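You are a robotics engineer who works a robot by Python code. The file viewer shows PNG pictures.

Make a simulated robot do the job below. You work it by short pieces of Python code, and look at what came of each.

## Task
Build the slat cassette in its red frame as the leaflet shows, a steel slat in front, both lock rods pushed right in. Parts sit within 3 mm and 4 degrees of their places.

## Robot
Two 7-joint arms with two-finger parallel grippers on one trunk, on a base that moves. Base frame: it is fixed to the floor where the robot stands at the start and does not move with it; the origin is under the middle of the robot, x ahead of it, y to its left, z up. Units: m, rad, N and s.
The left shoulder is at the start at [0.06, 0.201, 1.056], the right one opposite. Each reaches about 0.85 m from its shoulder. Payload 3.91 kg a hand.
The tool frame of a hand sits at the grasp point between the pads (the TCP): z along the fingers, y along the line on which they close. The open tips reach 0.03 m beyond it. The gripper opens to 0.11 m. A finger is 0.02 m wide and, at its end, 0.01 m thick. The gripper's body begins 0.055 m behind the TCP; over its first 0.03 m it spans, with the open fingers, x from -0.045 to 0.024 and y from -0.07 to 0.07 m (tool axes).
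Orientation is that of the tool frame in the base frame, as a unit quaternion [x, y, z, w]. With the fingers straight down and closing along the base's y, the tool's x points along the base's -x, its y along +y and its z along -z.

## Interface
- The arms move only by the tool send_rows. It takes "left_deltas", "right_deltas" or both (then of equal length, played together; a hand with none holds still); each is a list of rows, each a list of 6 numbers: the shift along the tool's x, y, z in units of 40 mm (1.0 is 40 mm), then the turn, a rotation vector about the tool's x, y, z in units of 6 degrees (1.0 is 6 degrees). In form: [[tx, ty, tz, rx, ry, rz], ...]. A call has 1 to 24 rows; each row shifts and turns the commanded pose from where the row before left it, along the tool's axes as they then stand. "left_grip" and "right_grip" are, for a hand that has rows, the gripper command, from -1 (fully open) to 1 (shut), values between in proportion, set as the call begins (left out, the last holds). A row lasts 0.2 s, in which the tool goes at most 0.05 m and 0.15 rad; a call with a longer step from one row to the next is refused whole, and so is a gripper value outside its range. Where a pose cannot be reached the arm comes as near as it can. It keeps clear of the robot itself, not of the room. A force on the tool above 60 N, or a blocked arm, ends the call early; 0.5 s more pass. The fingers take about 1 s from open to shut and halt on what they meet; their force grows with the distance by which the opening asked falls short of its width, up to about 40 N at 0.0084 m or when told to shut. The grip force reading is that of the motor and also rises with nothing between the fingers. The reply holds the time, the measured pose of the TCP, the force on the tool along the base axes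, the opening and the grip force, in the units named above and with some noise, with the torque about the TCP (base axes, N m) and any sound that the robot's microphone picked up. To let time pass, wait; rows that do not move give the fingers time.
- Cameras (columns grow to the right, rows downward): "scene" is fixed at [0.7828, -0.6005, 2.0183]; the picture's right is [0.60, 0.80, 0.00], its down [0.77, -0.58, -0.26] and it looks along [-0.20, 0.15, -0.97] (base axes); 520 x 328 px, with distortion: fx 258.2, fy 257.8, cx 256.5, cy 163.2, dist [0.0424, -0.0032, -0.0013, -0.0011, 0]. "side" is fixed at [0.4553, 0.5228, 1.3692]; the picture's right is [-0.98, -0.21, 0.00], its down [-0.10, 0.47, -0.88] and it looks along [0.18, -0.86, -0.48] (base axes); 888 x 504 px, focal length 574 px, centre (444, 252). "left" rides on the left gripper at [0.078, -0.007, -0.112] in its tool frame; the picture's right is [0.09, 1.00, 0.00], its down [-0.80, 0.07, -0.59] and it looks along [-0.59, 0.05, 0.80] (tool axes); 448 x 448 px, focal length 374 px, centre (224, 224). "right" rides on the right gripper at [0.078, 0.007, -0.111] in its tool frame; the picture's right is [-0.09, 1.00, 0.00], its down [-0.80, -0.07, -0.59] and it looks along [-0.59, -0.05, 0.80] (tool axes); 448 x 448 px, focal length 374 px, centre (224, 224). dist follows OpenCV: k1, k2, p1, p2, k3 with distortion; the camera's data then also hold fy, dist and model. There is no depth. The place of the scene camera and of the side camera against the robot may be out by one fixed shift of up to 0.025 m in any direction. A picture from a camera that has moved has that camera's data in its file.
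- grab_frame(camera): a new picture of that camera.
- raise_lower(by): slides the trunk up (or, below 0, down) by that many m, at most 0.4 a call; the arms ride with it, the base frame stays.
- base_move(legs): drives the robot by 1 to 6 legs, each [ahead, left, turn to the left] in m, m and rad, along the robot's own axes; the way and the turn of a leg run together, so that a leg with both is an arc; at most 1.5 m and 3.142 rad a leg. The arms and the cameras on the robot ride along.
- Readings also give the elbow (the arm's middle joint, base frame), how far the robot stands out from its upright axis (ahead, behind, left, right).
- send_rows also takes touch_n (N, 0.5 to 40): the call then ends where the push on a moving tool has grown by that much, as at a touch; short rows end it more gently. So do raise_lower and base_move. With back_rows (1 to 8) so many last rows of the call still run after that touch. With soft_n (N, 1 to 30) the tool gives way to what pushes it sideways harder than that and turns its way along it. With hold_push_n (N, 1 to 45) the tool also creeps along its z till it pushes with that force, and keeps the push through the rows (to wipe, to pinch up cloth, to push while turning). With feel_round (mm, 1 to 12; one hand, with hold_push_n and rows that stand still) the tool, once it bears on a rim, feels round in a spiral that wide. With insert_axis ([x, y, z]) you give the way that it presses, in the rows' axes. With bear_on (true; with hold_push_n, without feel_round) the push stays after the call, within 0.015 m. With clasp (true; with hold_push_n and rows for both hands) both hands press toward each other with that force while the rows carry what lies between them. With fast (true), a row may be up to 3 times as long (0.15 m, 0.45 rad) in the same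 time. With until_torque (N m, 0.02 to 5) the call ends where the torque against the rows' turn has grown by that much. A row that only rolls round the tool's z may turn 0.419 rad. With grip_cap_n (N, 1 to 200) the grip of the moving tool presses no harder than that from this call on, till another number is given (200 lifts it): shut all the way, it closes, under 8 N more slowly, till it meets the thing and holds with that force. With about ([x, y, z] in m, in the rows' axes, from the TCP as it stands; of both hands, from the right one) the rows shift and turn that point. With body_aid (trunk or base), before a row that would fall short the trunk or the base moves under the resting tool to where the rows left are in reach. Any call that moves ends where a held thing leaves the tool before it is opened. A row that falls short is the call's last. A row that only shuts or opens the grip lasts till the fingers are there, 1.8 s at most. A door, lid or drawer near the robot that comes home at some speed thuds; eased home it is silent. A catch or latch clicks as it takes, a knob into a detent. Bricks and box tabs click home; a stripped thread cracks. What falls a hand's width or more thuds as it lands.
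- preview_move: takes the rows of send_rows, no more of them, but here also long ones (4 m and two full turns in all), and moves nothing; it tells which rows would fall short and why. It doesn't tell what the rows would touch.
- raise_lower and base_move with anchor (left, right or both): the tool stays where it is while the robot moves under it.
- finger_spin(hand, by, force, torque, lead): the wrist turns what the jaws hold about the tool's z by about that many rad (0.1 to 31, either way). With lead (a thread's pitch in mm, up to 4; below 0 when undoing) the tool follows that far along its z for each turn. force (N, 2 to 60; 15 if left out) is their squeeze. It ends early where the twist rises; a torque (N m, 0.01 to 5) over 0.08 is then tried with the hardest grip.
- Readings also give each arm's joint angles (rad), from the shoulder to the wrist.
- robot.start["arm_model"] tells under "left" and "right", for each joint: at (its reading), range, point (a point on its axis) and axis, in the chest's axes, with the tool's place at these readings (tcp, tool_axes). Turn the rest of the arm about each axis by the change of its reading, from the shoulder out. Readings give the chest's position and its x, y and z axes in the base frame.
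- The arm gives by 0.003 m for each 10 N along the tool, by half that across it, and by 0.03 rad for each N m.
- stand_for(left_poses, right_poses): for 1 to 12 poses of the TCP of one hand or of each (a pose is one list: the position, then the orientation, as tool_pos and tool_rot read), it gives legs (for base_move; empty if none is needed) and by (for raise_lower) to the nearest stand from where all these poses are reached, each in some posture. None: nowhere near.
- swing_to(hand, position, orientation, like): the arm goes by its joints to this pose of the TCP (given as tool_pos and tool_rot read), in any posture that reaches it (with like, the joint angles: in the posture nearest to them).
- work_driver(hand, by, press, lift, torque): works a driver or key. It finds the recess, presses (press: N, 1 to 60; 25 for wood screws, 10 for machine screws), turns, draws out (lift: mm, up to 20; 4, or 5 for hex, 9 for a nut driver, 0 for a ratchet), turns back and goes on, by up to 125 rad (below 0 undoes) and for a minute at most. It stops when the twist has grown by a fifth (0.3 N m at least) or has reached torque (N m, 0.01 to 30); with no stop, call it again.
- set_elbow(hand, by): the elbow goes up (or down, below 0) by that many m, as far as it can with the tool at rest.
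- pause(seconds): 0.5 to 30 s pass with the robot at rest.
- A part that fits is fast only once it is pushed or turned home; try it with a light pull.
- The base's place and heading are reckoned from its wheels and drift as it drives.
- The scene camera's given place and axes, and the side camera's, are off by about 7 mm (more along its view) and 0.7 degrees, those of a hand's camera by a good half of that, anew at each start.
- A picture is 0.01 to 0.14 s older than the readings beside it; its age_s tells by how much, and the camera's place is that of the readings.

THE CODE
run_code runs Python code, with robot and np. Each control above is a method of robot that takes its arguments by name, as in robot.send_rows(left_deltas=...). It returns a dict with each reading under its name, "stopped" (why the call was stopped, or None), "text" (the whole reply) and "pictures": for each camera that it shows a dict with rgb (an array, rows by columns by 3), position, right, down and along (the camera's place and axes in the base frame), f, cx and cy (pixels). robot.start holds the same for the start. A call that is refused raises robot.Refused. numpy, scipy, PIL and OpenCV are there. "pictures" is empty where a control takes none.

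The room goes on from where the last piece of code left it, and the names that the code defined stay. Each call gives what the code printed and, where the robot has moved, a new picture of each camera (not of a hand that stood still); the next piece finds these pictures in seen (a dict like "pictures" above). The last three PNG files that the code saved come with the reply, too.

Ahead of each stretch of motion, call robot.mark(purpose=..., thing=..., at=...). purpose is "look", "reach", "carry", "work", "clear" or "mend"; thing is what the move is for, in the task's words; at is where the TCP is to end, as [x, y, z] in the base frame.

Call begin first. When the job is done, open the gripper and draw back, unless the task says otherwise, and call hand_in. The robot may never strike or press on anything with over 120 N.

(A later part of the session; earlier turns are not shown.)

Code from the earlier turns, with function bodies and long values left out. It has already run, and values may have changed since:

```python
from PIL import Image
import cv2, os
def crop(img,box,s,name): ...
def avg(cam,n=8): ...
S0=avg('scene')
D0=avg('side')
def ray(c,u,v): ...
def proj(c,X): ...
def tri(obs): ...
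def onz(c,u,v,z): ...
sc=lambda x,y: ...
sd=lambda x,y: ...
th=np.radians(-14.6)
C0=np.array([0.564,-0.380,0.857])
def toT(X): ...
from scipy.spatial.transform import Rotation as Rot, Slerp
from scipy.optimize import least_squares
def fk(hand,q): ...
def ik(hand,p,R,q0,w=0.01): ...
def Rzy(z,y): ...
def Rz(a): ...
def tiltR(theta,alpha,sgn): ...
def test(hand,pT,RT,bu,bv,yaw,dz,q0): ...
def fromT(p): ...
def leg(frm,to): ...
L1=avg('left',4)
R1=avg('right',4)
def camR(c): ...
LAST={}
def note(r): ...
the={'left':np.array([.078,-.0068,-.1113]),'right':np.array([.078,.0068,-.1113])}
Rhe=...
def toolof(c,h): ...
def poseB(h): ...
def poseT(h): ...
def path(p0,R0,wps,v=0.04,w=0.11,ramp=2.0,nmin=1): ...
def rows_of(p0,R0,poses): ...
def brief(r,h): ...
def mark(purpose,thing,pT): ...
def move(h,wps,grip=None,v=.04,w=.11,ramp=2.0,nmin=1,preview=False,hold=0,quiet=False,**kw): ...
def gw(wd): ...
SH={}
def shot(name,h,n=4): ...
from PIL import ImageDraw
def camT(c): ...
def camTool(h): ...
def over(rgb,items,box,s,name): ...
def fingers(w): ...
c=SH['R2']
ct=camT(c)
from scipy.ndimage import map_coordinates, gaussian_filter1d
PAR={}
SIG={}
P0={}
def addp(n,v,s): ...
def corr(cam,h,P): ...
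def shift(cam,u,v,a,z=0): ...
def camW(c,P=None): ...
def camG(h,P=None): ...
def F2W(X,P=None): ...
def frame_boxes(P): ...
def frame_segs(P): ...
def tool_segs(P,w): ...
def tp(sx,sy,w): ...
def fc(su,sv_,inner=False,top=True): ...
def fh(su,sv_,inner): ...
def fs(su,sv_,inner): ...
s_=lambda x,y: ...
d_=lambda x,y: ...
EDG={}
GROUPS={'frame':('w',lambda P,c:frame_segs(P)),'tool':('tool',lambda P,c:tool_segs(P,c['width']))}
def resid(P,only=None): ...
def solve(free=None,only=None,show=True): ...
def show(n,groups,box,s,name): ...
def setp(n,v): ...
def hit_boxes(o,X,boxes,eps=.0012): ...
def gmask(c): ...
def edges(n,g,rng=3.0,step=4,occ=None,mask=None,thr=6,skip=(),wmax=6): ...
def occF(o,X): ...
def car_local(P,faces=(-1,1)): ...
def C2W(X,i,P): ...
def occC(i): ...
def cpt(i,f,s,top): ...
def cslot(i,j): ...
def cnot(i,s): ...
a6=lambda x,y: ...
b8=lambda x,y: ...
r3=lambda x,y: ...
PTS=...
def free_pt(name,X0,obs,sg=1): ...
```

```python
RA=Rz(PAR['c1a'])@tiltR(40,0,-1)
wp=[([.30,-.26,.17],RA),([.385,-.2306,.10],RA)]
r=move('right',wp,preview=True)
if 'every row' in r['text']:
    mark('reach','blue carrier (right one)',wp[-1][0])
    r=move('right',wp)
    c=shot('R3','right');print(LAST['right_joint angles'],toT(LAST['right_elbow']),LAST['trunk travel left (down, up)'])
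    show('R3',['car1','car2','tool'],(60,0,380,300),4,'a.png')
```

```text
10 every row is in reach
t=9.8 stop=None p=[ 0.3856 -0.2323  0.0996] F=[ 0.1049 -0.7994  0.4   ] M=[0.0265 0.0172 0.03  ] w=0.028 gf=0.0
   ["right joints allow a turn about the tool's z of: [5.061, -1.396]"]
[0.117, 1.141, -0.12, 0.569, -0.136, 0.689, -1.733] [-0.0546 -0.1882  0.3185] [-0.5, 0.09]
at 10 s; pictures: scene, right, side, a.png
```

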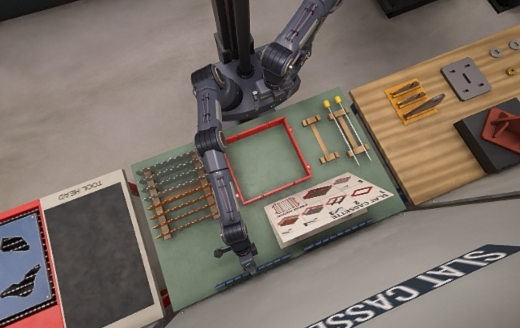

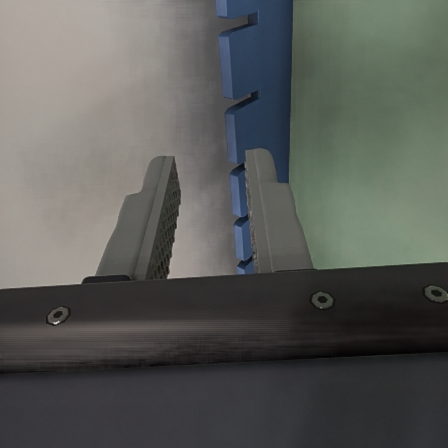

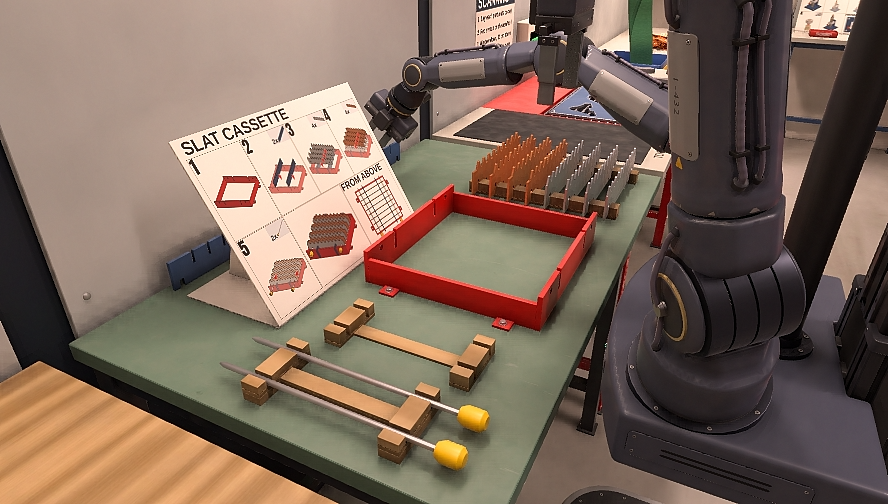

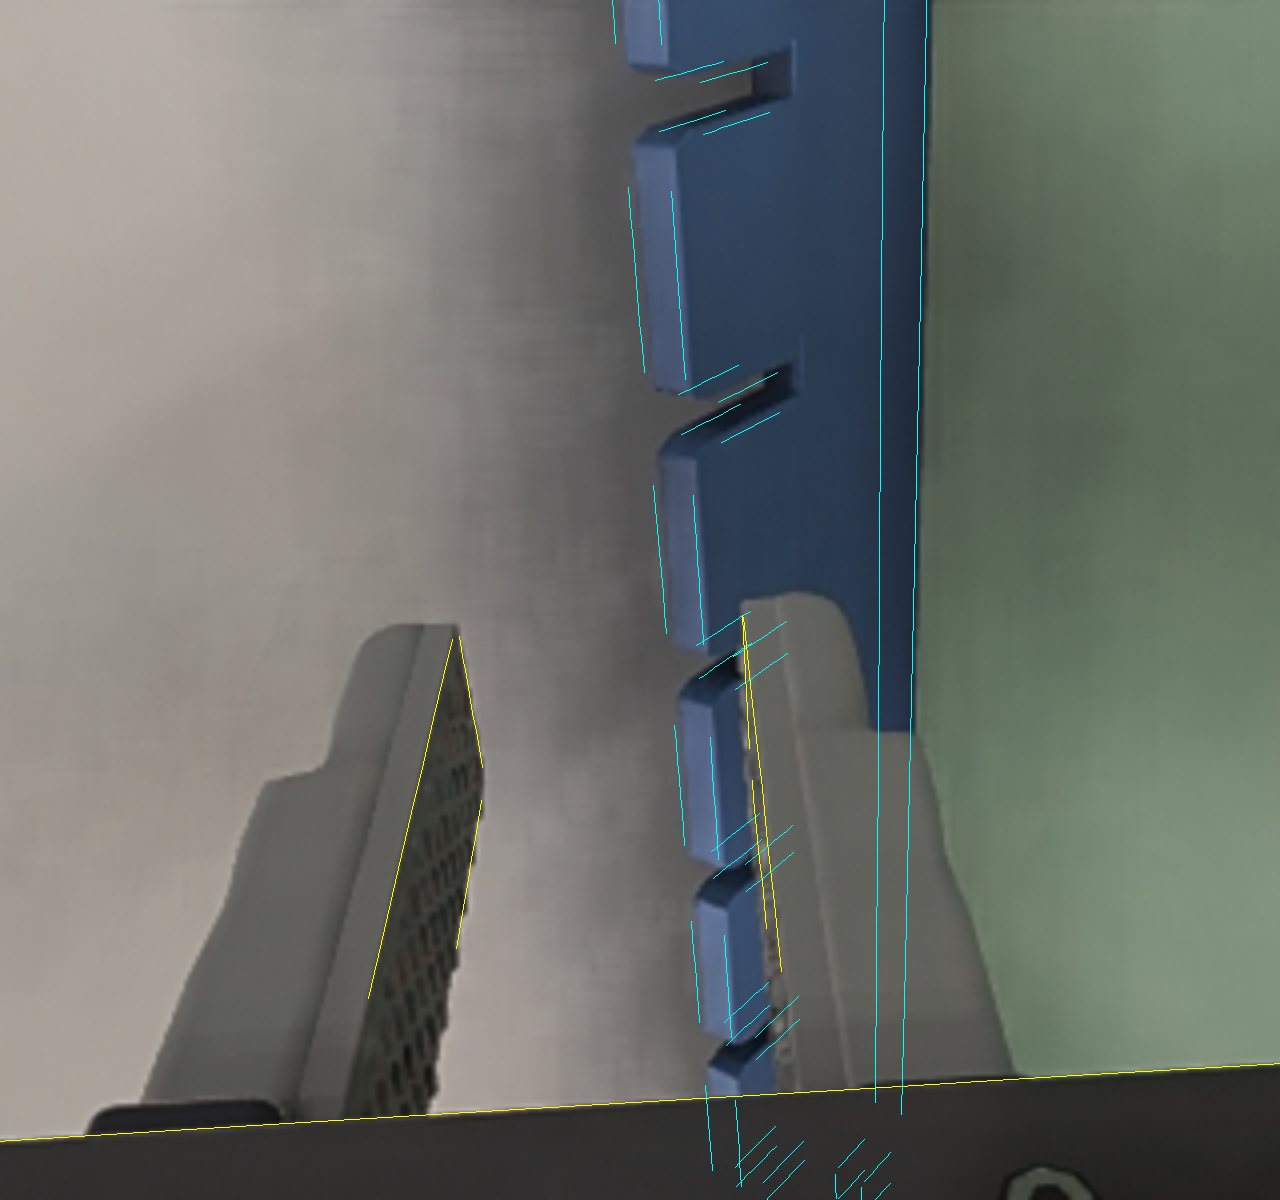

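```python
q4=lambda x,y:(60+x/4,y/4)
PTS+=[('R3','w',cslot(1,2),q4(793,68),1),('R3','w',cslot(1,3),q4(800,371),1)]
setp('cw',.0055)
solve(show=False)
for it in range(2):
    edges('R3','car1',rng=3 if it==0 else 2,occ=occC(1),thr=3);edges('R3','tool',rng=2.5,thr=3)
    solve(show=it==1)
show('R3',['car1','tool'],(160,0,340,300),4,'a.png')
```

```text
rms 0.376 2060 left_t0=-2.7±0.2 left_r0=-3.8±1.1 left_t1=0.0±0.5 left_r1=3.3±1.4 left_t2=-6.1±0.7 left_r2=-8.2±0.8 right_t0=4.4±0.1 right_r0=-1.3±1.0 right_t1=0.6±0.5 right_r1=5.3±0.5 right_t2=-0.1±0.7 right_r2=-2.4±0.6 scene_t0=-1.6±8.1 scene_r0=-10.7±9.2 scene_t1=3.8±11.2 scene_r1=5.3±6.3 scene_t2=-6.6±3.9 scene_r2=7.3±3.7 side_t0=-16.3±1.4 side_r0=0.0±1.1 side_t1=2.1±1.5 side_r1=16.0±1.4 side_t2=8.8±1.4 side_r2=3.5±1.1 s0u=-0.1±0.3 s0v=-5.7±0.3 s0a=-5.5±2.0 fu=8.1±0.5 fv=-4.1±0.4 fa=-14.3±1.3 fz=-6.8±1.0 padx=9.7±0.0 pady=0.7±0.0 tipz=29.9±0.8 railx=22.3±1.5 railz=-55.2±1.5 A=153.9±0.2 t1=7.8±0.1 B=164.3±0.3 H1=59.3±0.2 Bs=164.1±0.2 t2=7.9±0.2 H2=43.8±0.3 sv=74.7±0.2 sw=7.1±0.4 sz=25.5±0.9 hv=121.6±0.7 hz=48.0±0.8 cL=165.5±0.6 ct=5.7±0.1 cH=51.4±0.2 cp=33.8±0.1 cw=4.8±0.1 cz=30.6±0.5 nu=149.1±1.1 nw=9.0±3.0 nz=14.2±1.3 c1u=419.8±0.7 c1v=-232.6±0.3 c1a=-20.2±1.2 c2u=429.8±1.3 c2v=154.7±1.4 c2a=-13.0±8.5 wu=450.0±20.0 eu=384.0±1.5 ev0=-84.9±2.0 ev1=336.1±1.9 tb=443.0±20.0 wsL0=442.4±4.1 wsL1=452.2±2.4 wsL2=52.7±2.8 wsR0=446.0±3.3 wsR1=-529.9±4.9 wsR2=50.2±3.6 lTL0=338.5±3.7 lTL1=337.7±3.0 lTL2=266.8±1.9 lTR0=342.4±3.0 lTR1=-86.1±3.8 lTR2=265.3±2.2 tBL0=435.2±2.4 tBL1=501.2±1.7 tBL2=-0.0±0.1 tFR0=-218.0±1.2 tFR1=-577.1±1.1 tFR2=-0.0±0.1 tFL0=-220.6±1.7 tFL1=496.4±1.6 tFL2=0.0±0.1
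at 10 s; pictures: a.png
```

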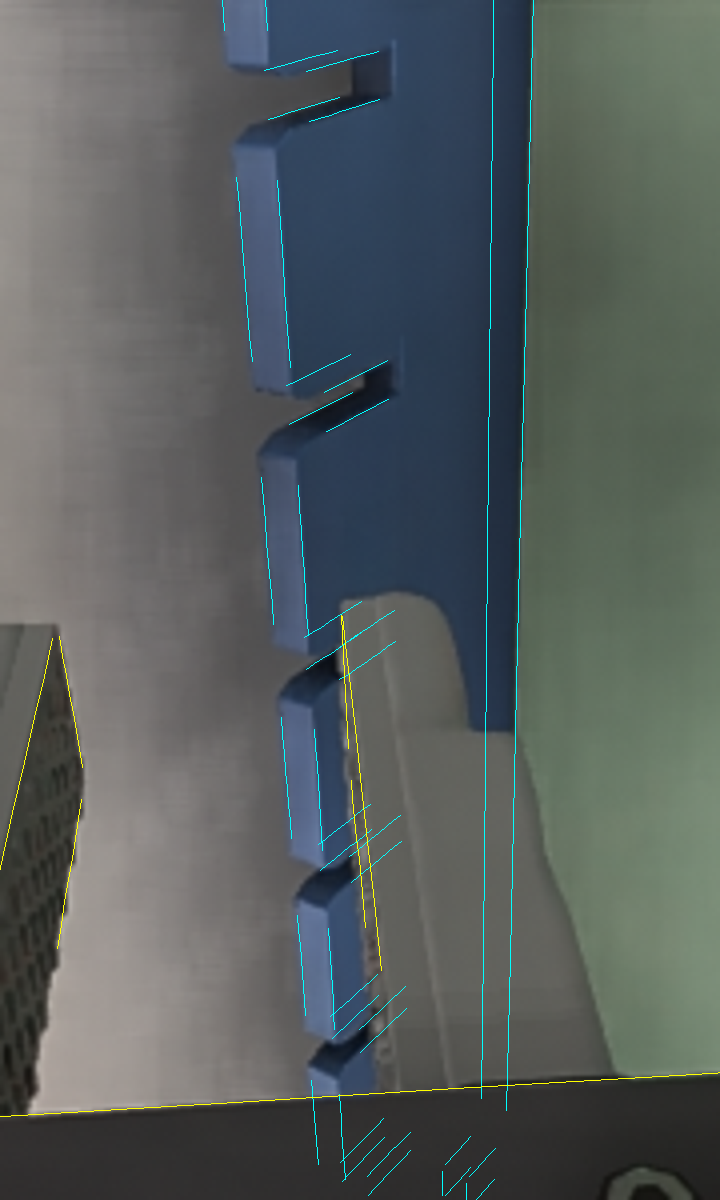

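```python
v1=PAR['c1v']
wp=[([.4005,v1,.070],RA),([.4008,v1,.0515],RA)]
r=move('right',wp,preview=True,v=.012)
if 'every row' in r['text']:
    mark('reach','blue carrier (right one)',[.3831,v1,.038])
    r=move('right',wp,v=.012,touch_n=4)
    c=shot('R4','right');show('R4',['car1','tool'],(60,0,380,300),4,'a.png')
```

```text
7 every row is in reach
t=12.4 stop=None p=[ 0.4011 -0.2332  0.0512] F=[ 1.2076  0.5212 -0.8   ] M=[ 0.0147 -0.0168 -0.01  ] w=0.028 gf=0.1
   ["right joints allow a turn about the tool's z of: [4.887, -1.396]"]
at 12 s; pictures: scene, right, side, a.png
```

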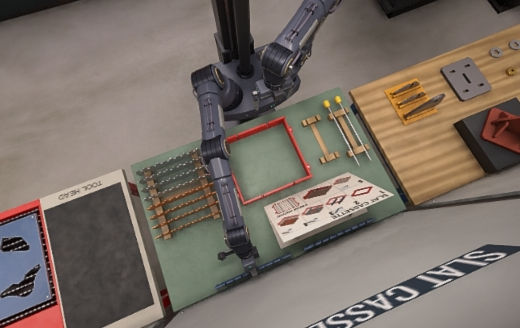

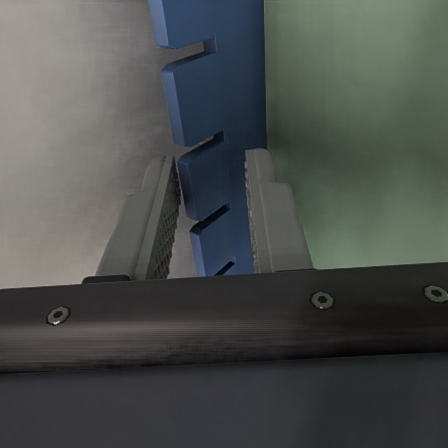

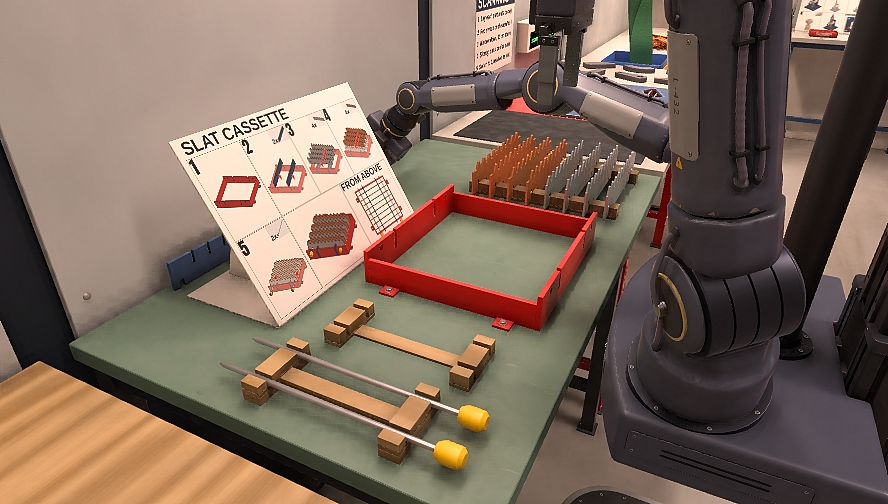

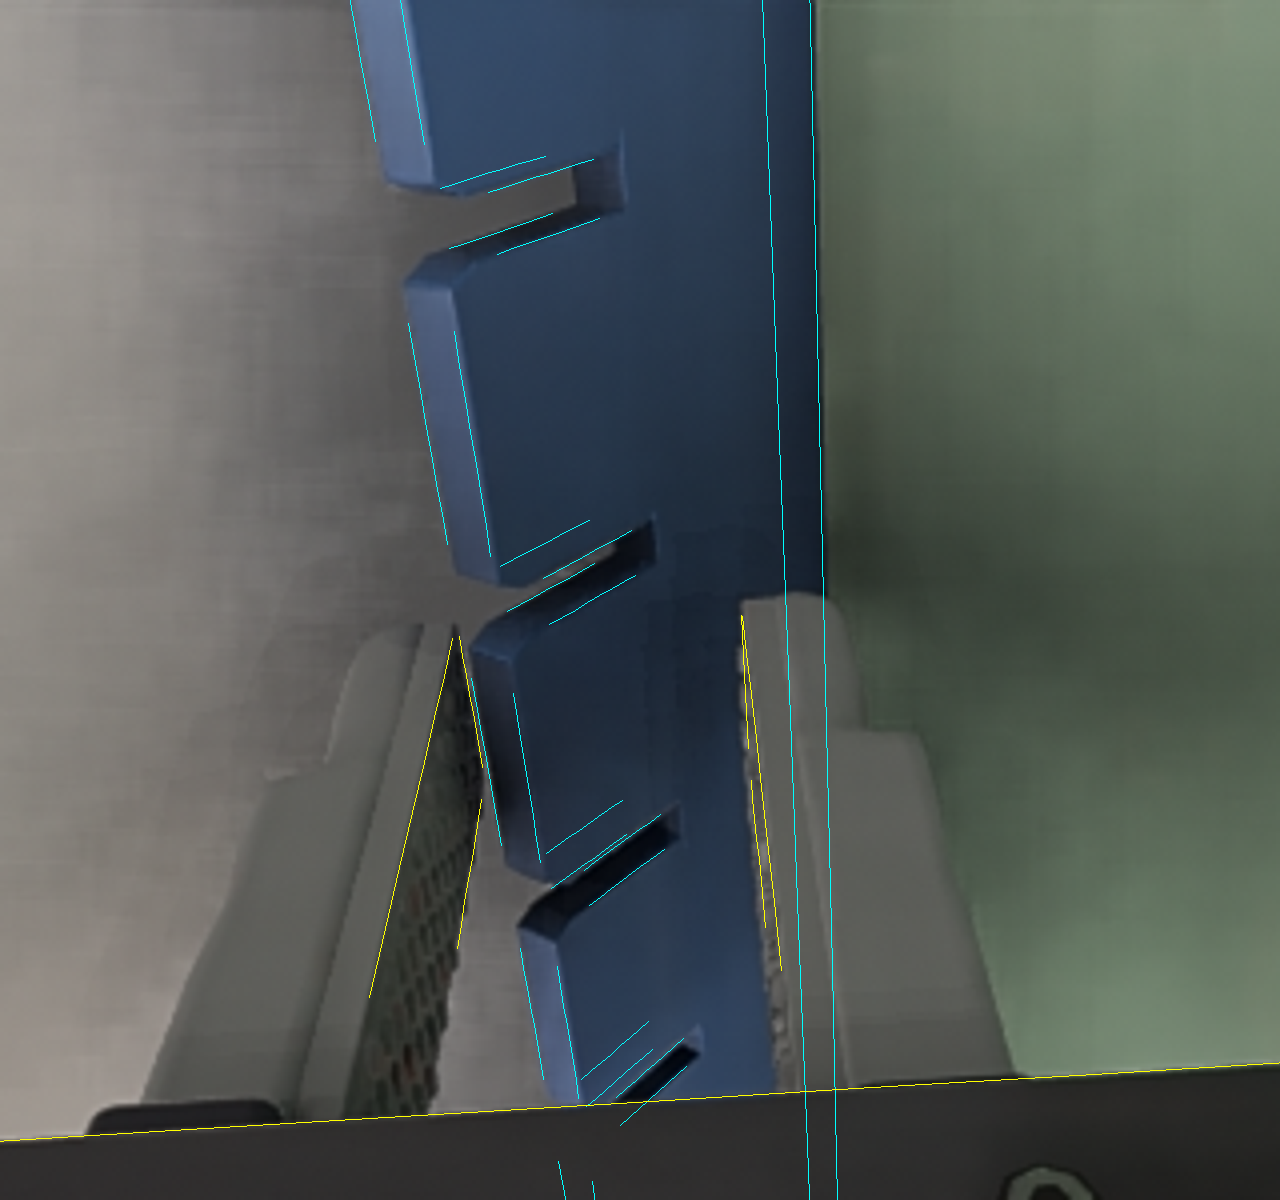

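```python
edges('R4','car1',rng=2,occ=occC(1),thr=3)
wp=[([.3905,v1,.0508],RA),([.3842,v1,.0400],RA)]
r=move('right',wp,v=.005,touch_n=6)
c=shot('R5','right');crop(c['rgb'],(60,0,380,300),3,'a.png')
if not r['stopped']:
    r=robot.send_rows(right_deltas=[[0.]*6],right_grip=1);note(r);brief(r,'right')
    c=shot('R6','right');crop(c['rgb'],(60,0,380,300),3,'b.png')
```

```text
t=14.6 stop=stopped in row 7 (right hand): the force on the tool changed by as much as was asked; the commanded pose now lies on the row's line, as far along as the tool got p=[ 0.3834 -0.233   0.0372] F=[-1.6622 -1.1563 -2.1   ] M=[-0.0248  0.0555  0.    ] w=0.0285 gf=0.9
   ["right joints allow a turn about the tool's z of: [5.061, -1.396]", "stopped in row 7 (right hand): the force on the tool changed by as much as was asked; the commanded pose now lies on the row's line, as far along as the tool got"]
at 15 s; pictures: scene, right, side, a.png
```

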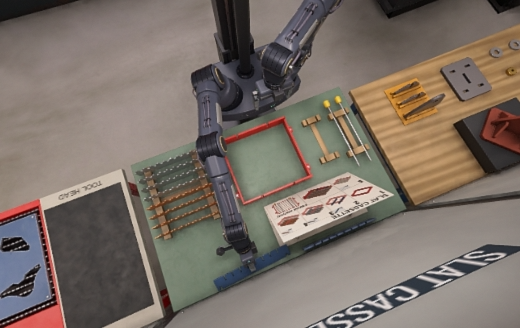

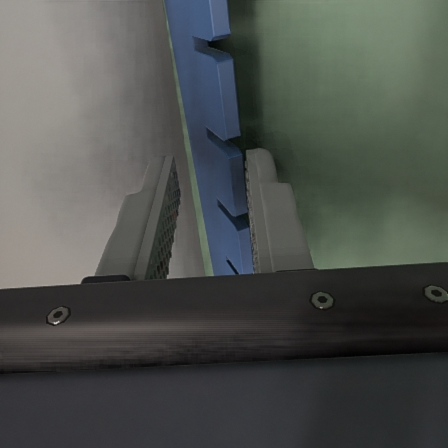

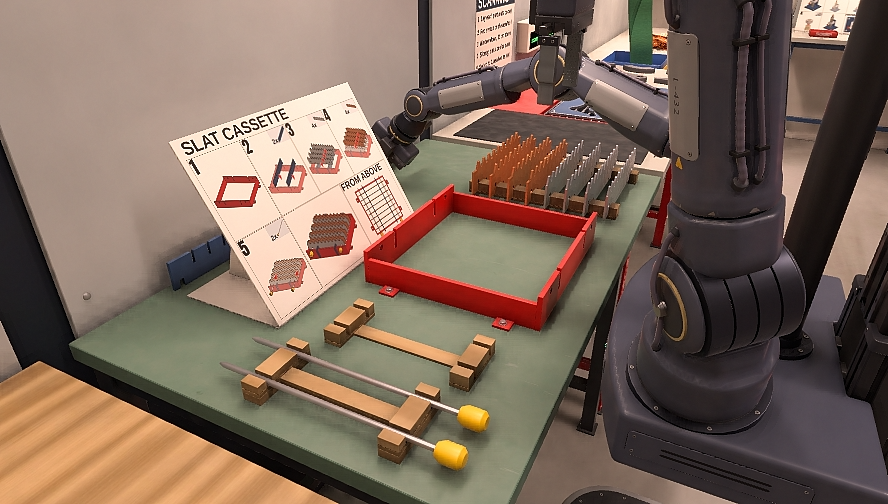

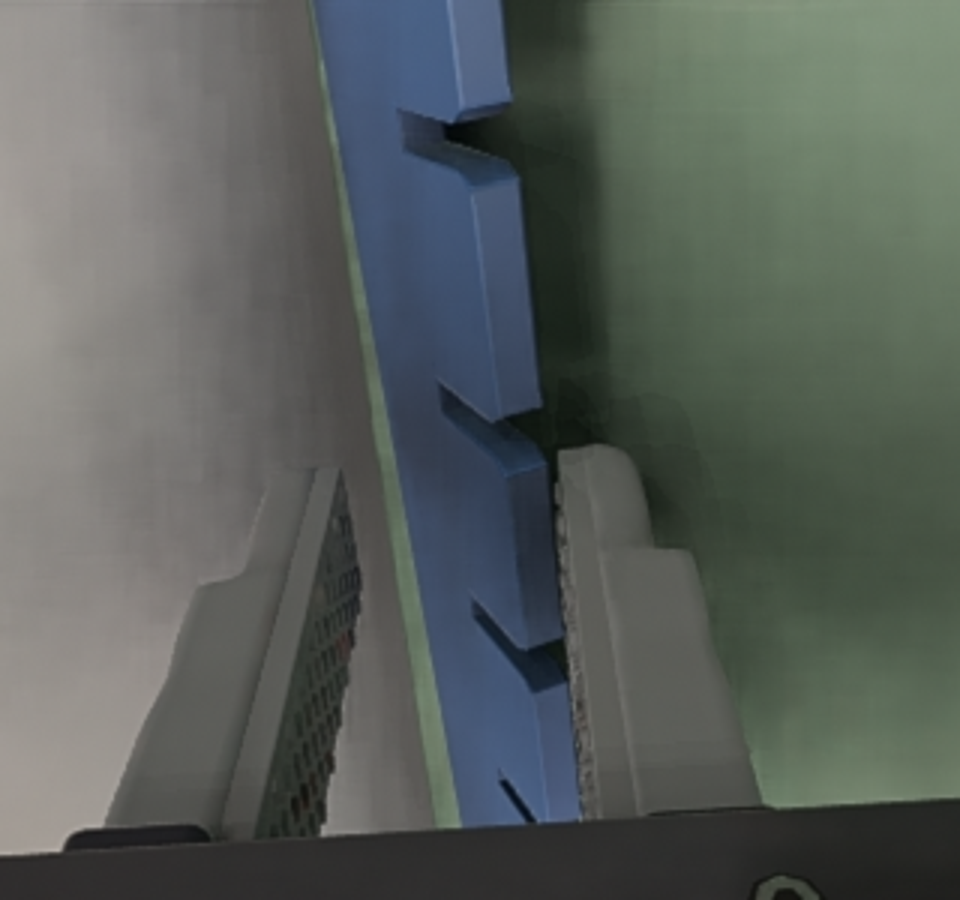

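```python
def add_body(name,segfn,space,t0,R0,sig=(.01,.1)):
    for i in range(3): addp(f'{name}_t{i}',t0[i],sig[0]);addp(f'{name}_r{i}',0,sig[1])
    BODY[name]=(R0,segfn)
    def fn(P,c):
        t,R=bpose(name,P);return {k:v@R.T+t for k,v in segfn(P).items()}
    GROUPS[name]=(space,fn)
BODY={}
def bpose(name,P=None):
    P=P or PAR
    return np.array([P[f'{name}_t{i}'] for i in range(3)]),Rot.from_rotvec([P[f'{name}_r{i}'] for i in range(3)]).as_matrix()@BODY[name][0]
def bpars(name): return [f'{name}_{a}{i}' for a in'tr' for i in range(3)]
def occB(name,boxes):
    def f(o,X):
        t,R=bpose(name);return hit_boxes(R.T@(o-t),R.T@(X-t),boxes)
    return f
def carbox(): return [((-PAR['ct']/2,-PAR['cL'],0),(PAR['ct']/2,PAR['cL'],PAR['cH']))]
def bp(name,X): 
    def f(P):
        t,R=bpose(name,P);return R@np.array(X(P) if callable(X) else X)+t
    return f
add_body('k1',car_local,'w',[.4185,v1,-.0045],Rz(PAR['c1a'])@Rot.from_rotvec([0,-np.radians(55),0]).as_matrix())
t3=lambda x,y:(60+x/3,y/3);pc=PAR['cp'];tc=PAR['ct']/2
PTS+=[('R5','w',bp('k1',(tc,-1.5*pc-.0024,PAR['cz'])),t3(397,108),1),('R5','w',bp('k1',(tc,-.5*pc-.0024,PAR['cz'])),t3(438,382),1),('R5','w',bp('k1',(tc,.5*pc-.0024,PAR['cz'])),t3(471,596),1),
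('R5','w',bp('k1',(tc,-1.5*pc+.0045,PAR['cH'])),t3(470,192),1),('R5','w',bp('k1',(tc,-.5*pc+.0045,PAR['cH'])),t3(506,476),1),('R5','w',bp('k1',(-tc,-1.5*pc+.0045,PAR['cH'])),t3(520,178),1),('R5','w',bp('k1',(tc,.5*pc+.0045,PAR['cH'])),t3(532,693),1)]
solve(bpars('k1'),['R5'],show=False)
for it in range(2):
    edges('R5','k1',rng=4-2*it,occ=occB('k1',carbox()),thr=3);solve(bpars('k1'),['R5'],show=it==1)
t,R=bpose('k1');print(t,np.degrees(np.arccos(R[2,2])),R)
p,Rt=poseT('right');print('in tool',Rt.T@(t-p),Rt.T@(t+R[:,2]*.0514-p))
show('R5',['k1','tool'],(120,0,340,300),4,'a.png')
```

```text
rms 0.538 118 k1_t0=430.6±0.3 k1_t1=-231.8±0.4 k1_t2=-5.1±0.3 k1_r0=6.4±5.7 k1_r1=-143.3±2.5 k1_r2=62.2±4.7
[ 0.4306 -0.2318 -0.0051] 63.21160967527645 [[ 0.4505 -0.0425 -0.8918]
 [ 0.0148  0.9991 -0.0401]
 [ 0.8927  0.0048  0.4507]]
in tool [-0.0022 -0.0089  0.0627] [0.0008 0.0112 0.0155]
at 15 s; pictures: a.png
```

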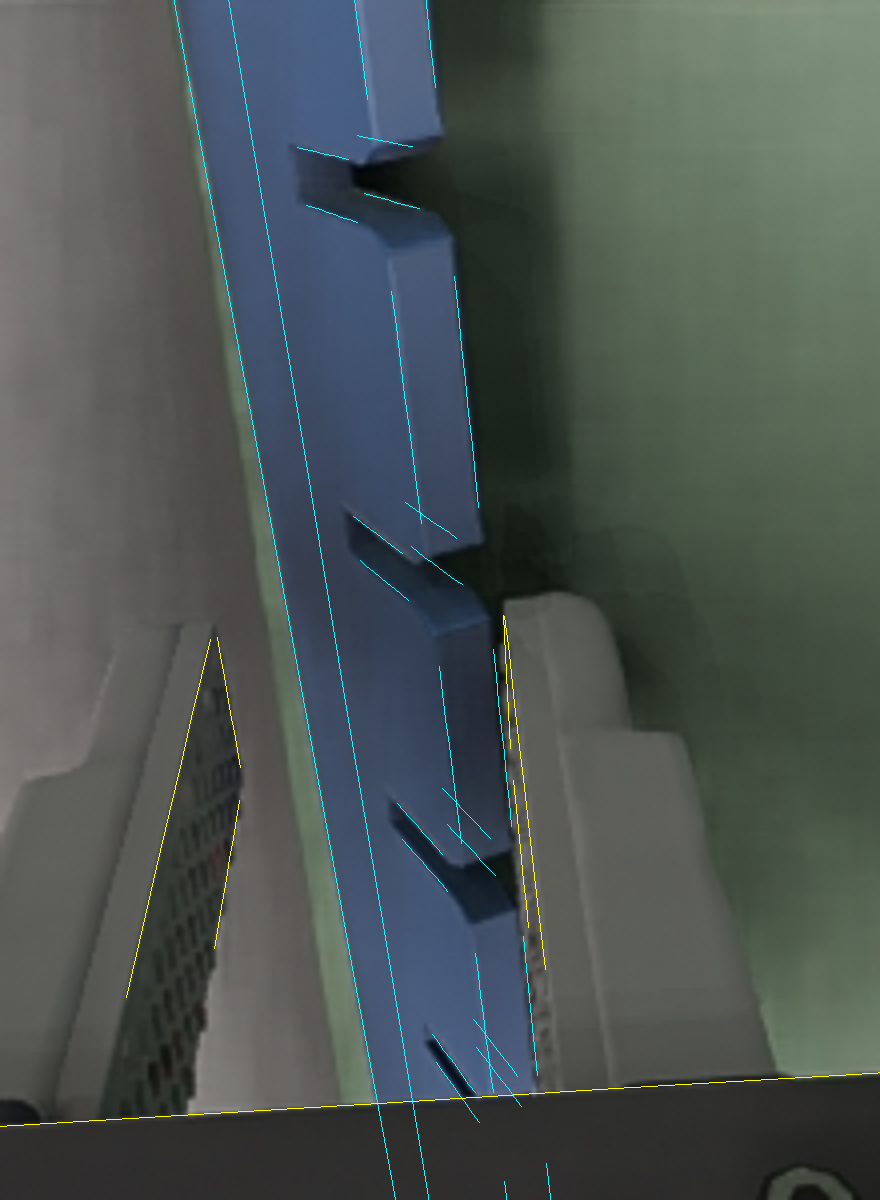

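```python
r=robot.send_rows(right_deltas=[[0.]*6],right_grip=1);note(r);brief(r,'right')
c=shot('R6','right');crop(c['rgb'],(60,0,380,300),3,'b.png')
```

```text
t=15.4 stop=None p=[ 0.3853 -0.2327  0.0405] F=[1.0352 0.7863 2.1   ] M=[ 0.0205 -0.3563 -0.16  ] w=0.0076 gf=40.4
   ["right joints allow a turn about the tool's z of: [5.061, -1.396]"]
at 15 s; pictures: scene, right, side, b.png
```

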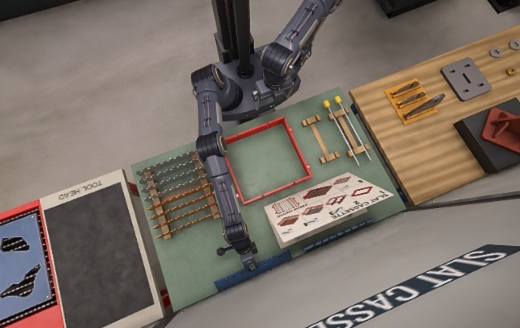

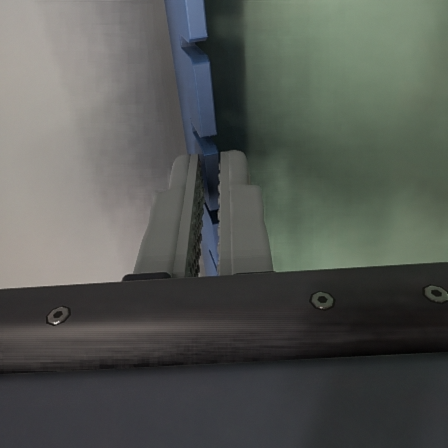

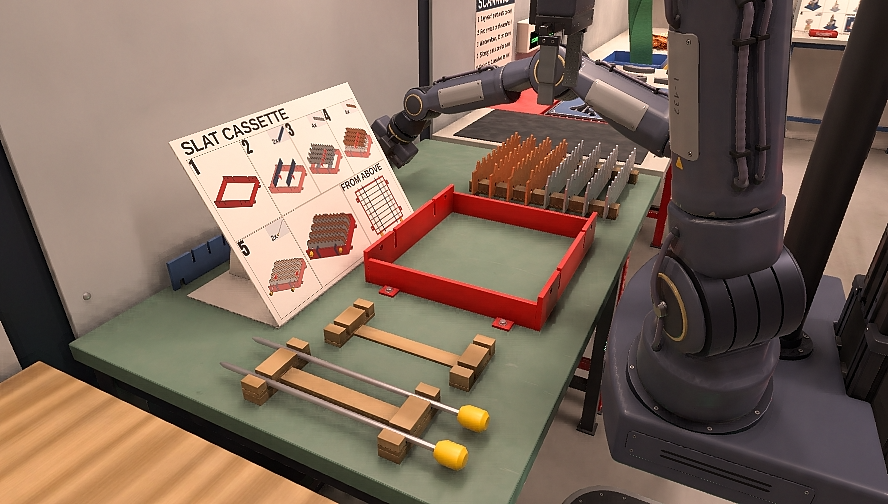

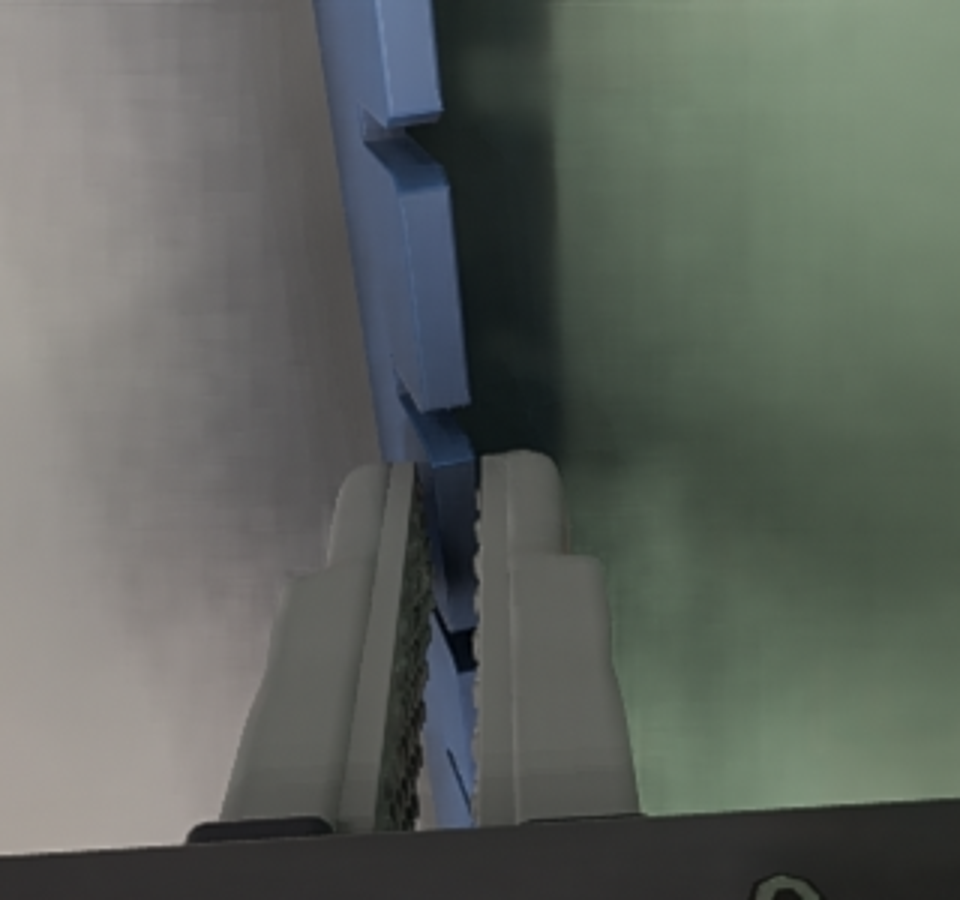

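```python
mark('carry','blue carrier (right one)',[.008,-.079,.075])
p,R=poseT('right')
r=move('right',[(p+[-.006,0,.022],RA)],v=.008,hold=3)
c=shot('R7','right');crop(c['rgb'],(130,0,300,300),4,'b.png')
```

```text
t=17.2 stop=None p=[ 0.3776 -0.2322  0.0617] F=[ 0.3196 -0.4334 -8.4   ] M=[0.0367 0.2162 0.    ] w=0.0054 gf=40.2
   ["right joints allow a turn about the tool's z of: [5.061, -1.396]"]
at 17 s; pictures: scene, right, side, b.png
```

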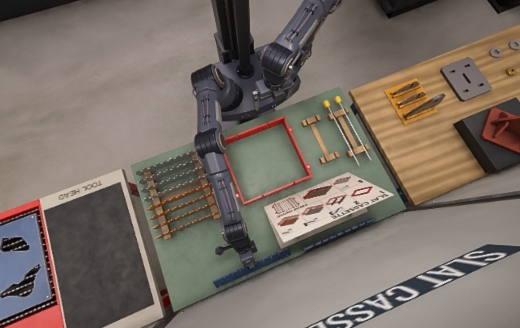

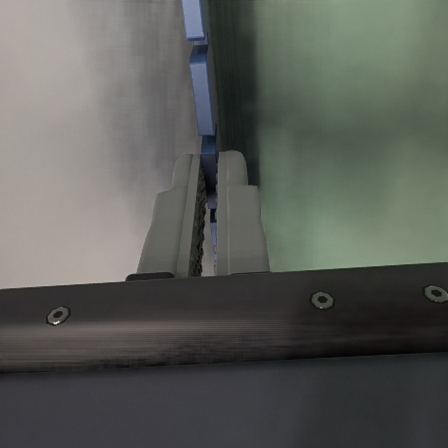

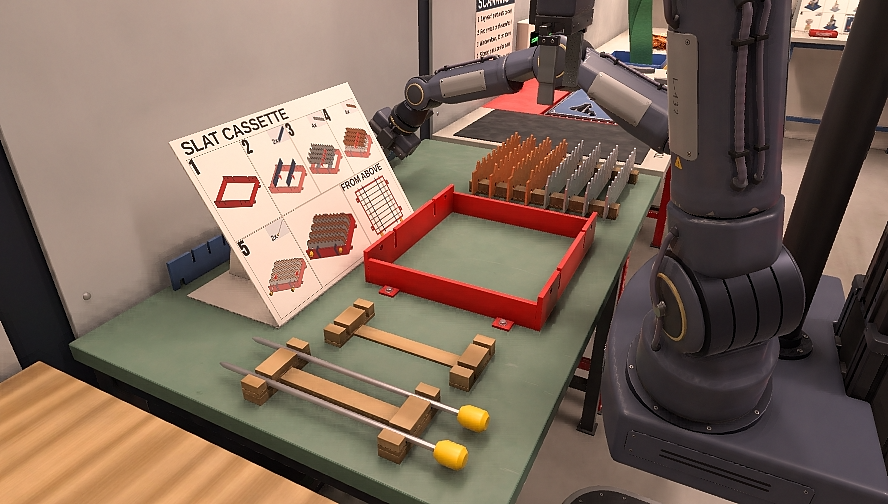

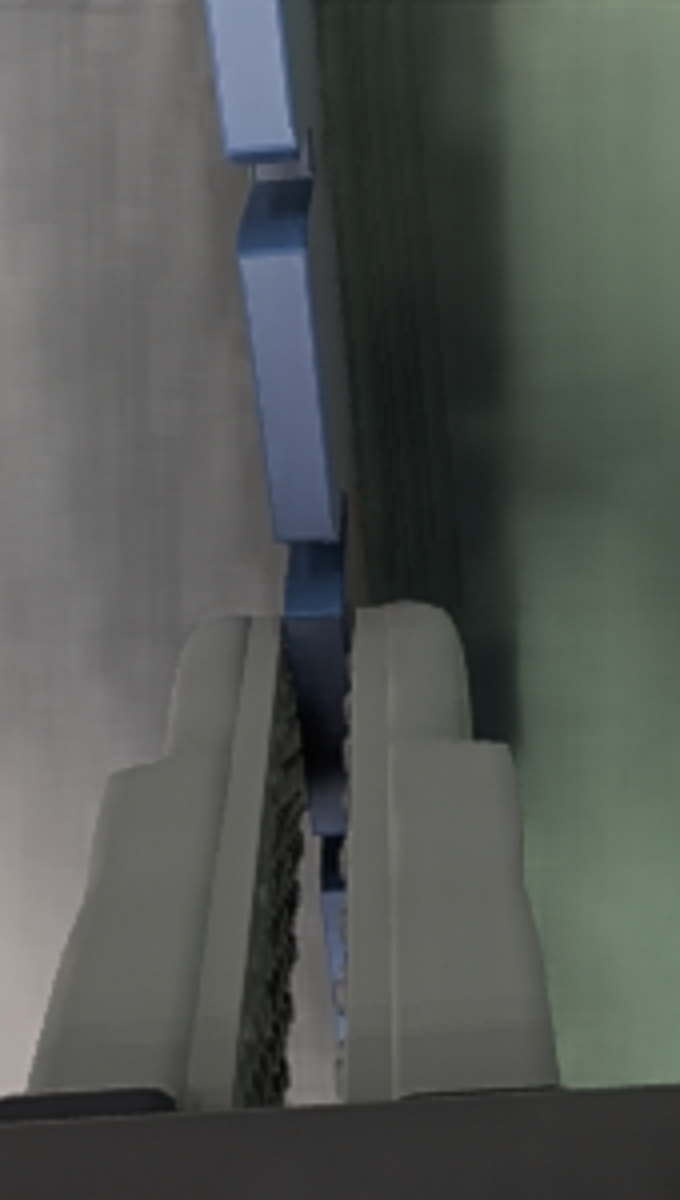

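```python
def W2F(X): return (np.array(X)-[PAR['fu'],PAR['fv'],PAR['fz']])@Rz(PAR['fa'])
def onplane(cam,px,p0,n):
    o,d=ray(cam,*px);return o+d*((np.array(p0)-o)@n)/(d@n)
cd=camW('D0');g0=onz(cd,*b8(633,583),PAR['fz']+.003);print('gusset foot',W2F(g0))
print('gusset up',W2F(onplane(cd,b8(645,378),g0,Rz(PAR['fa'])@[0,1,0])),'foot2',W2F(onz(cd,*b8(800,635),PAR['fz']+.003)))
print('board foot',W2F(onz(cd,*b8(1033,1020),PAR['fz']+.003)))
print('gusset R foot',W2F(onz(camW('R2'),700/3,803/3,PAR['fz']+.003)),W2F(onz(camW('S0'),*a6(648,290),PAR['fz']+.003)),W2F(onz(camW('S0'),*a6(962,152),PAR['fz']+.003)))
# carrier in the hand: local x=thickness,y=length,z=up  -> tool
Rh=np.array([[0,-1,0],[-1,0,0],[0,0,-1.]])
add_body('h1',car_local,'tool',[0,0,.07],Rh,sig=(.004,.05));SIG['h1_t1']=.0005
u4=lambda x,y:(130+x/4,y/4);H=PAR['cH']
PTS+=[('R7','tool',bp('h1',(tc,-1.5*pc+.0045,H)),u4(240,256),1),('R7','tool',bp('h1',(-tc,-1.5*pc+.0045,H)),u4(305,250),1),
('R7','tool',bp('h1',(tc,-1.5*pc-.0045,H)),u4(226,152),1),('R7','tool',bp('h1',(-tc,-1.5*pc-.0045,H)),u4(295,146),1),
('R7','tool',bp('h1',(tc,-.5*pc-.0045,H)),u4(275,541),1),('R7','tool',bp('h1',(-tc,-.5*pc-.0045,H)),u4(335,538),1),
('R7','tool',bp('h1',(tc,-.5*pc+.0045,H)),u4(287,617),1),('R7','tool',bp('h1',(-tc,-.5*pc+.0045,H)),u4(343,613),1),
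('R7','tool',bp('h1',(0,.5*pc-.0045,H)),u4(330,833),1),('R7','tool',bp('h1',(0,.5*pc+.0045,H)),u4(335,890),1),('R7','tool',bp('h1',(-tc,-1.5*pc+.0024,PAR['cz'])),u4(311,176),1)]
solve(bpars('h1'),['R7'])
show('R7',['h1','tool'],(130,0,300,300),4,'a.png')
Sx=avg('scene',4);Sx['hand']='scene';SH['S7']=Sx
p,R=poseT('right');t,Rb=bpose('h1')
over(Sx['rgb'],[(camW('S7'),[ (v@Rb.T+t)@R.T+p for k,v in car_local(PAR).items() if k[:3] in('top','bot','end')],'cyan')],(200,235,310,305),10,'b.png')
```

```text
gusset foot [0.3768 0.2513 0.003 ]
gusset up [0.3607 0.2513 0.0572] foot2 [0.3295 0.2512 0.003 ]
board foot [0.1935 0.3354 0.003 ]
gusset R foot [ 0.3737 -0.0034  0.003 ] [0.3717 0.0019 0.003 ] [0.3691 0.2572 0.003 ]
rms 0.817 28 h1_t0=0.5±1.0 h1_t1=-0.1±0.4 h1_t2=74.9±0.9 h1_r0=-4.5±9.5 h1_r1=20.2±15.2 h1_r2=11.2±5.8
at 17 s; pictures: a.png, b.png
```

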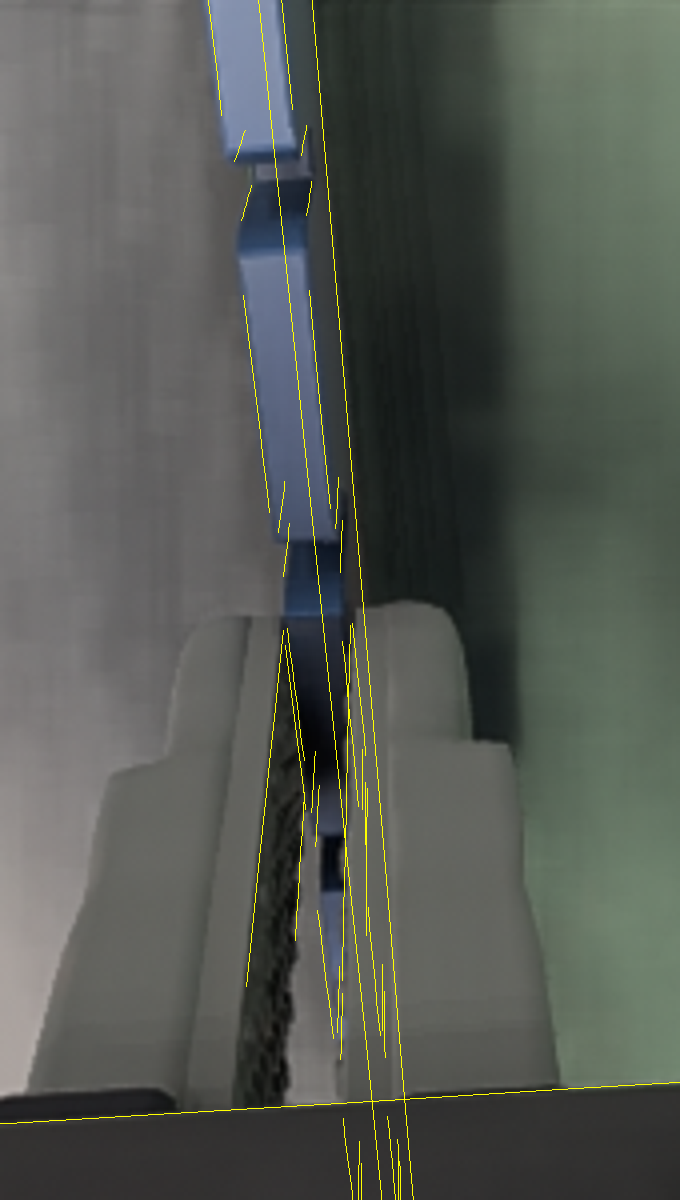

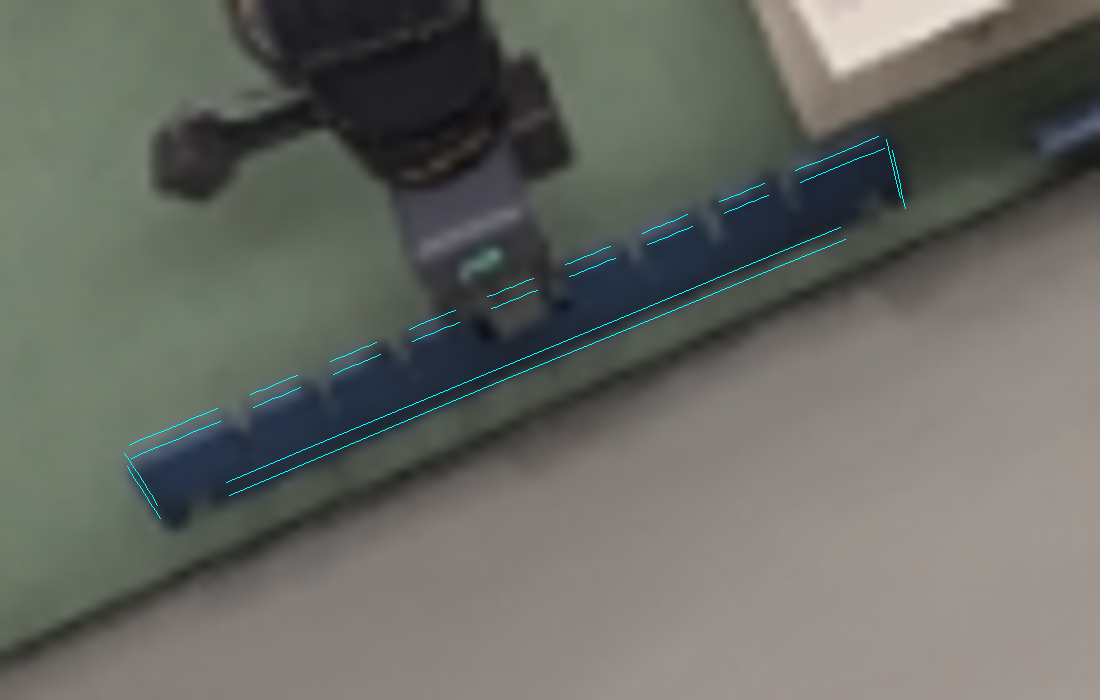

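```python
def sdbox(X,lo,hi):
    c=(np.array(lo)+hi)/2;h=(np.array(hi)-lo)/2;q=np.abs(X-c)-h
    return np.linalg.norm(np.maximum(q,0),axis=1)+np.minimum(q.max(1),0)
bd=np.array([.342-.1935,0,.267-.003]);bL=np.linalg.norm(bd);bd/=bL;bn=np.array([bd[2],0,-bd[0]])
def env(X):
    X=W2F(X);D={}
    D['table']=sdbox(X,(-.22,-.577,-.03),(.435,.501,0));D['wall']=.445-X[:,0]
    Y=X-[.1935,0,.003];Yb=np.c_[Y@bd,Y[:,1],Y@bn];D['board']=sdbox(Yb,(0,-.087,-.001),(bL,.338,.005))
    D['base']=sdbox(X,(.19,-.087,0),(.384,.338,.003))
    for nm,v in(('gusL',.2513),('gusR',-.001)):
        a=np.maximum.reduce([-Yb[:,2],-X[:,2],((X[:,0]-.377)+X[:,2]*.298)/1.043]);b=np.abs(X[:,1]-v)-.002
        D[nm]=np.hypot(np.maximum(a,0),np.maximum(b,0))+np.minimum(np.maximum(a,b),0)
    D['frame']=np.min([sdbox(X,*b) for b in frame_boxes(PAR)],0)
    D['slats']=sdbox(X,(-.165,-.565,0),(.125,-.235,.07));D['rods']=sdbox(X,(-.17,.37,0),(.19,.47,.04));D['rack']=sdbox(X,(-.125,.235,0),(.125,.34,.025))
    D['post']=sdbox(X,(.44,.49,-.5),(.5,.58,1.5));D['wood']=sdbox(X,(-.2,.53,-.05),(.44,1.8,0.0))
    return D
def boxpts(lo,hi,st=.01):
    g=[np.linspace(a,b,max(2,int(np.ceil((b-a)/st))+1)) for a,b in zip(lo,hi)]
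    X=np.stack(np.meshgrid(*g,indexing='ij'),-1).reshape(-1,3)
    return X[np.any(np.isclose(X,lo)|np.isclose(X,hi),axis=1)]
def cyl(r,z0,z1,n=16): return np.array([(r*np.cos(a),r*np.sin(a),z) for a in np.arange(n)*2*np.pi/n for z in np.linspace(z0,z1,5)])
def grip_pts(h,w):
    G={'fing':np.vstack([boxpts(*b) for s in(-1,1) for b in[((-.01,min(s*w/2,s*(w/2+.01)),.01),(.01,max(s*w/2,s*(w/2+.01)),.03)),((-.01,min(s*w/2,s*(w/2+.017)),-.055),(.01,max(s*w/2,s*(w/2+.017)),.01))]]),
       'body':np.vstack([boxpts((-.025,-.066,-.115),(.025,.066,-.055)),boxpts((-.046,-.02,-.115),(-.02,.02,-.07))]),
       'cam':boxpts(the[h]-[.018,.02,.025],the[h]+[.025,.02,.012]),'wrist':cyl(.048,-.25,-.115)}
    return G
def clear(h,poses,w,held=None,q0=None,skip=()):
    G=grip_pts(h,w)
    if held is not None: G['held']=held
    best={}
    for i,(p,R) in enumerate(poses):
        for g,X in G.items():
            for k,d in env(X@R.T+p).items():
                m=d.min()
                if m<best.get((g,k),(9,))[0]: best[g,k]=(m,i)
    return [(k,round(v[0],4),v[1]) for k,v in sorted(best.items(),key=lambda kv:kv[1][0]) if k not in skip][:7]
def heldpts(name,box):
    t,R=bpose(name);return boxpts(*box)@R.T+t
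hp=heldpts('h1',carbox()[0])
fa=PAR['fa']
wp=[([.335,-.275,.095],Rz(fa)@tiltR(30,0,-1)),([.225,-.29,.115],Rz(fa)@tiltR(3,0,-1))]
p0,R0_=poseT('right');print(clear('right',path(p0,R0_,wp,v=.025,w=.07,ramp=3),.006,hp))
r=move('right',wp,v=.025,w=.07,ramp=3,preview=True)
```

```text
[(('held', 'table'), np.float64(0.0082), 0), (('held', 'wall'), np.float64(0.0215), 0), (('held', 'base'), np.float64(0.0235), 2), (('held', 'board'), np.float64(0.0287), 9), (('fing', 'table'), np.float64(0.039), 0), (('fing', 'wall'), np.float64(0.0454), 0), (('body', 'wall'), np.float64(0.0569), 0)]
13 every row is in reach
at 17 s; pictures: scene, side
```

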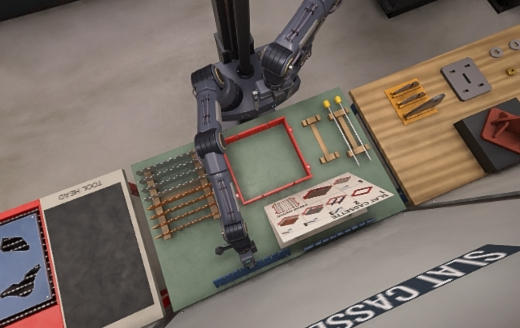

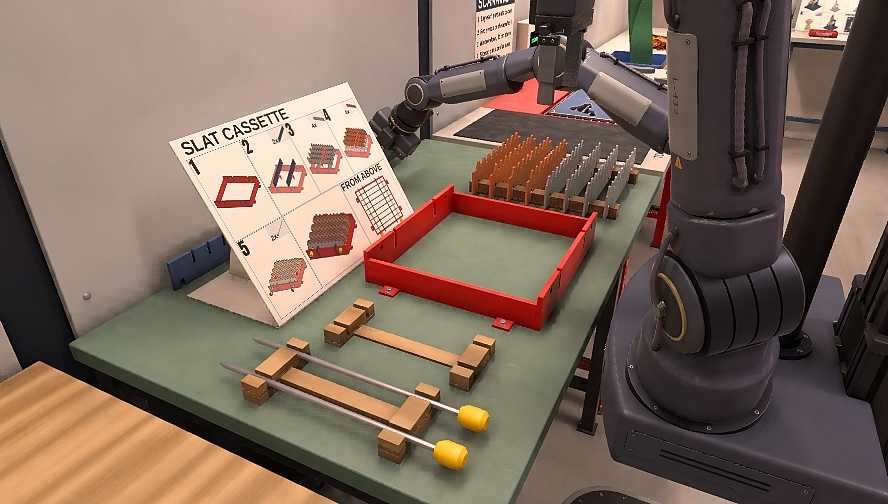

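```python
r=move('right',wp,v=.025,w=.07,ramp=3)
c=shot('R8','right');show('R8',['h1','tool'],(130,0,300,300),4,'a.png')
Dx=avg('side',4);Dx['hand']='side';SH['D8']=Dx
def showheld(n,h,name,box,s,fn,keys=('top','bot','end','nto','nsi')):
    p,R=poseT(h);t,Rb=bpose(name)
    over(SH[n]['rgb'],[(camW(n),[ (v@Rb.T+t)@R.T+p for k,v in BODY[name][1](PAR).items() if k[:3] in keys],'cyan')],box,s,fn)
showheld('D8','right','h1',(380,60,540,220),6,'b.png')
```

```text
t=20.0 stop=None p=[ 0.2247 -0.2889  0.1145] F=[-0.3326 -0.7067 -7.6   ] M=[-0.0269  0.024   0.03  ] w=0.0054 gf=40.3
   ["right joints allow a turn about the tool's z of: [5.061, -1.222]"]
at 20 s; pictures: scene, right, side, a.png, b.png
```

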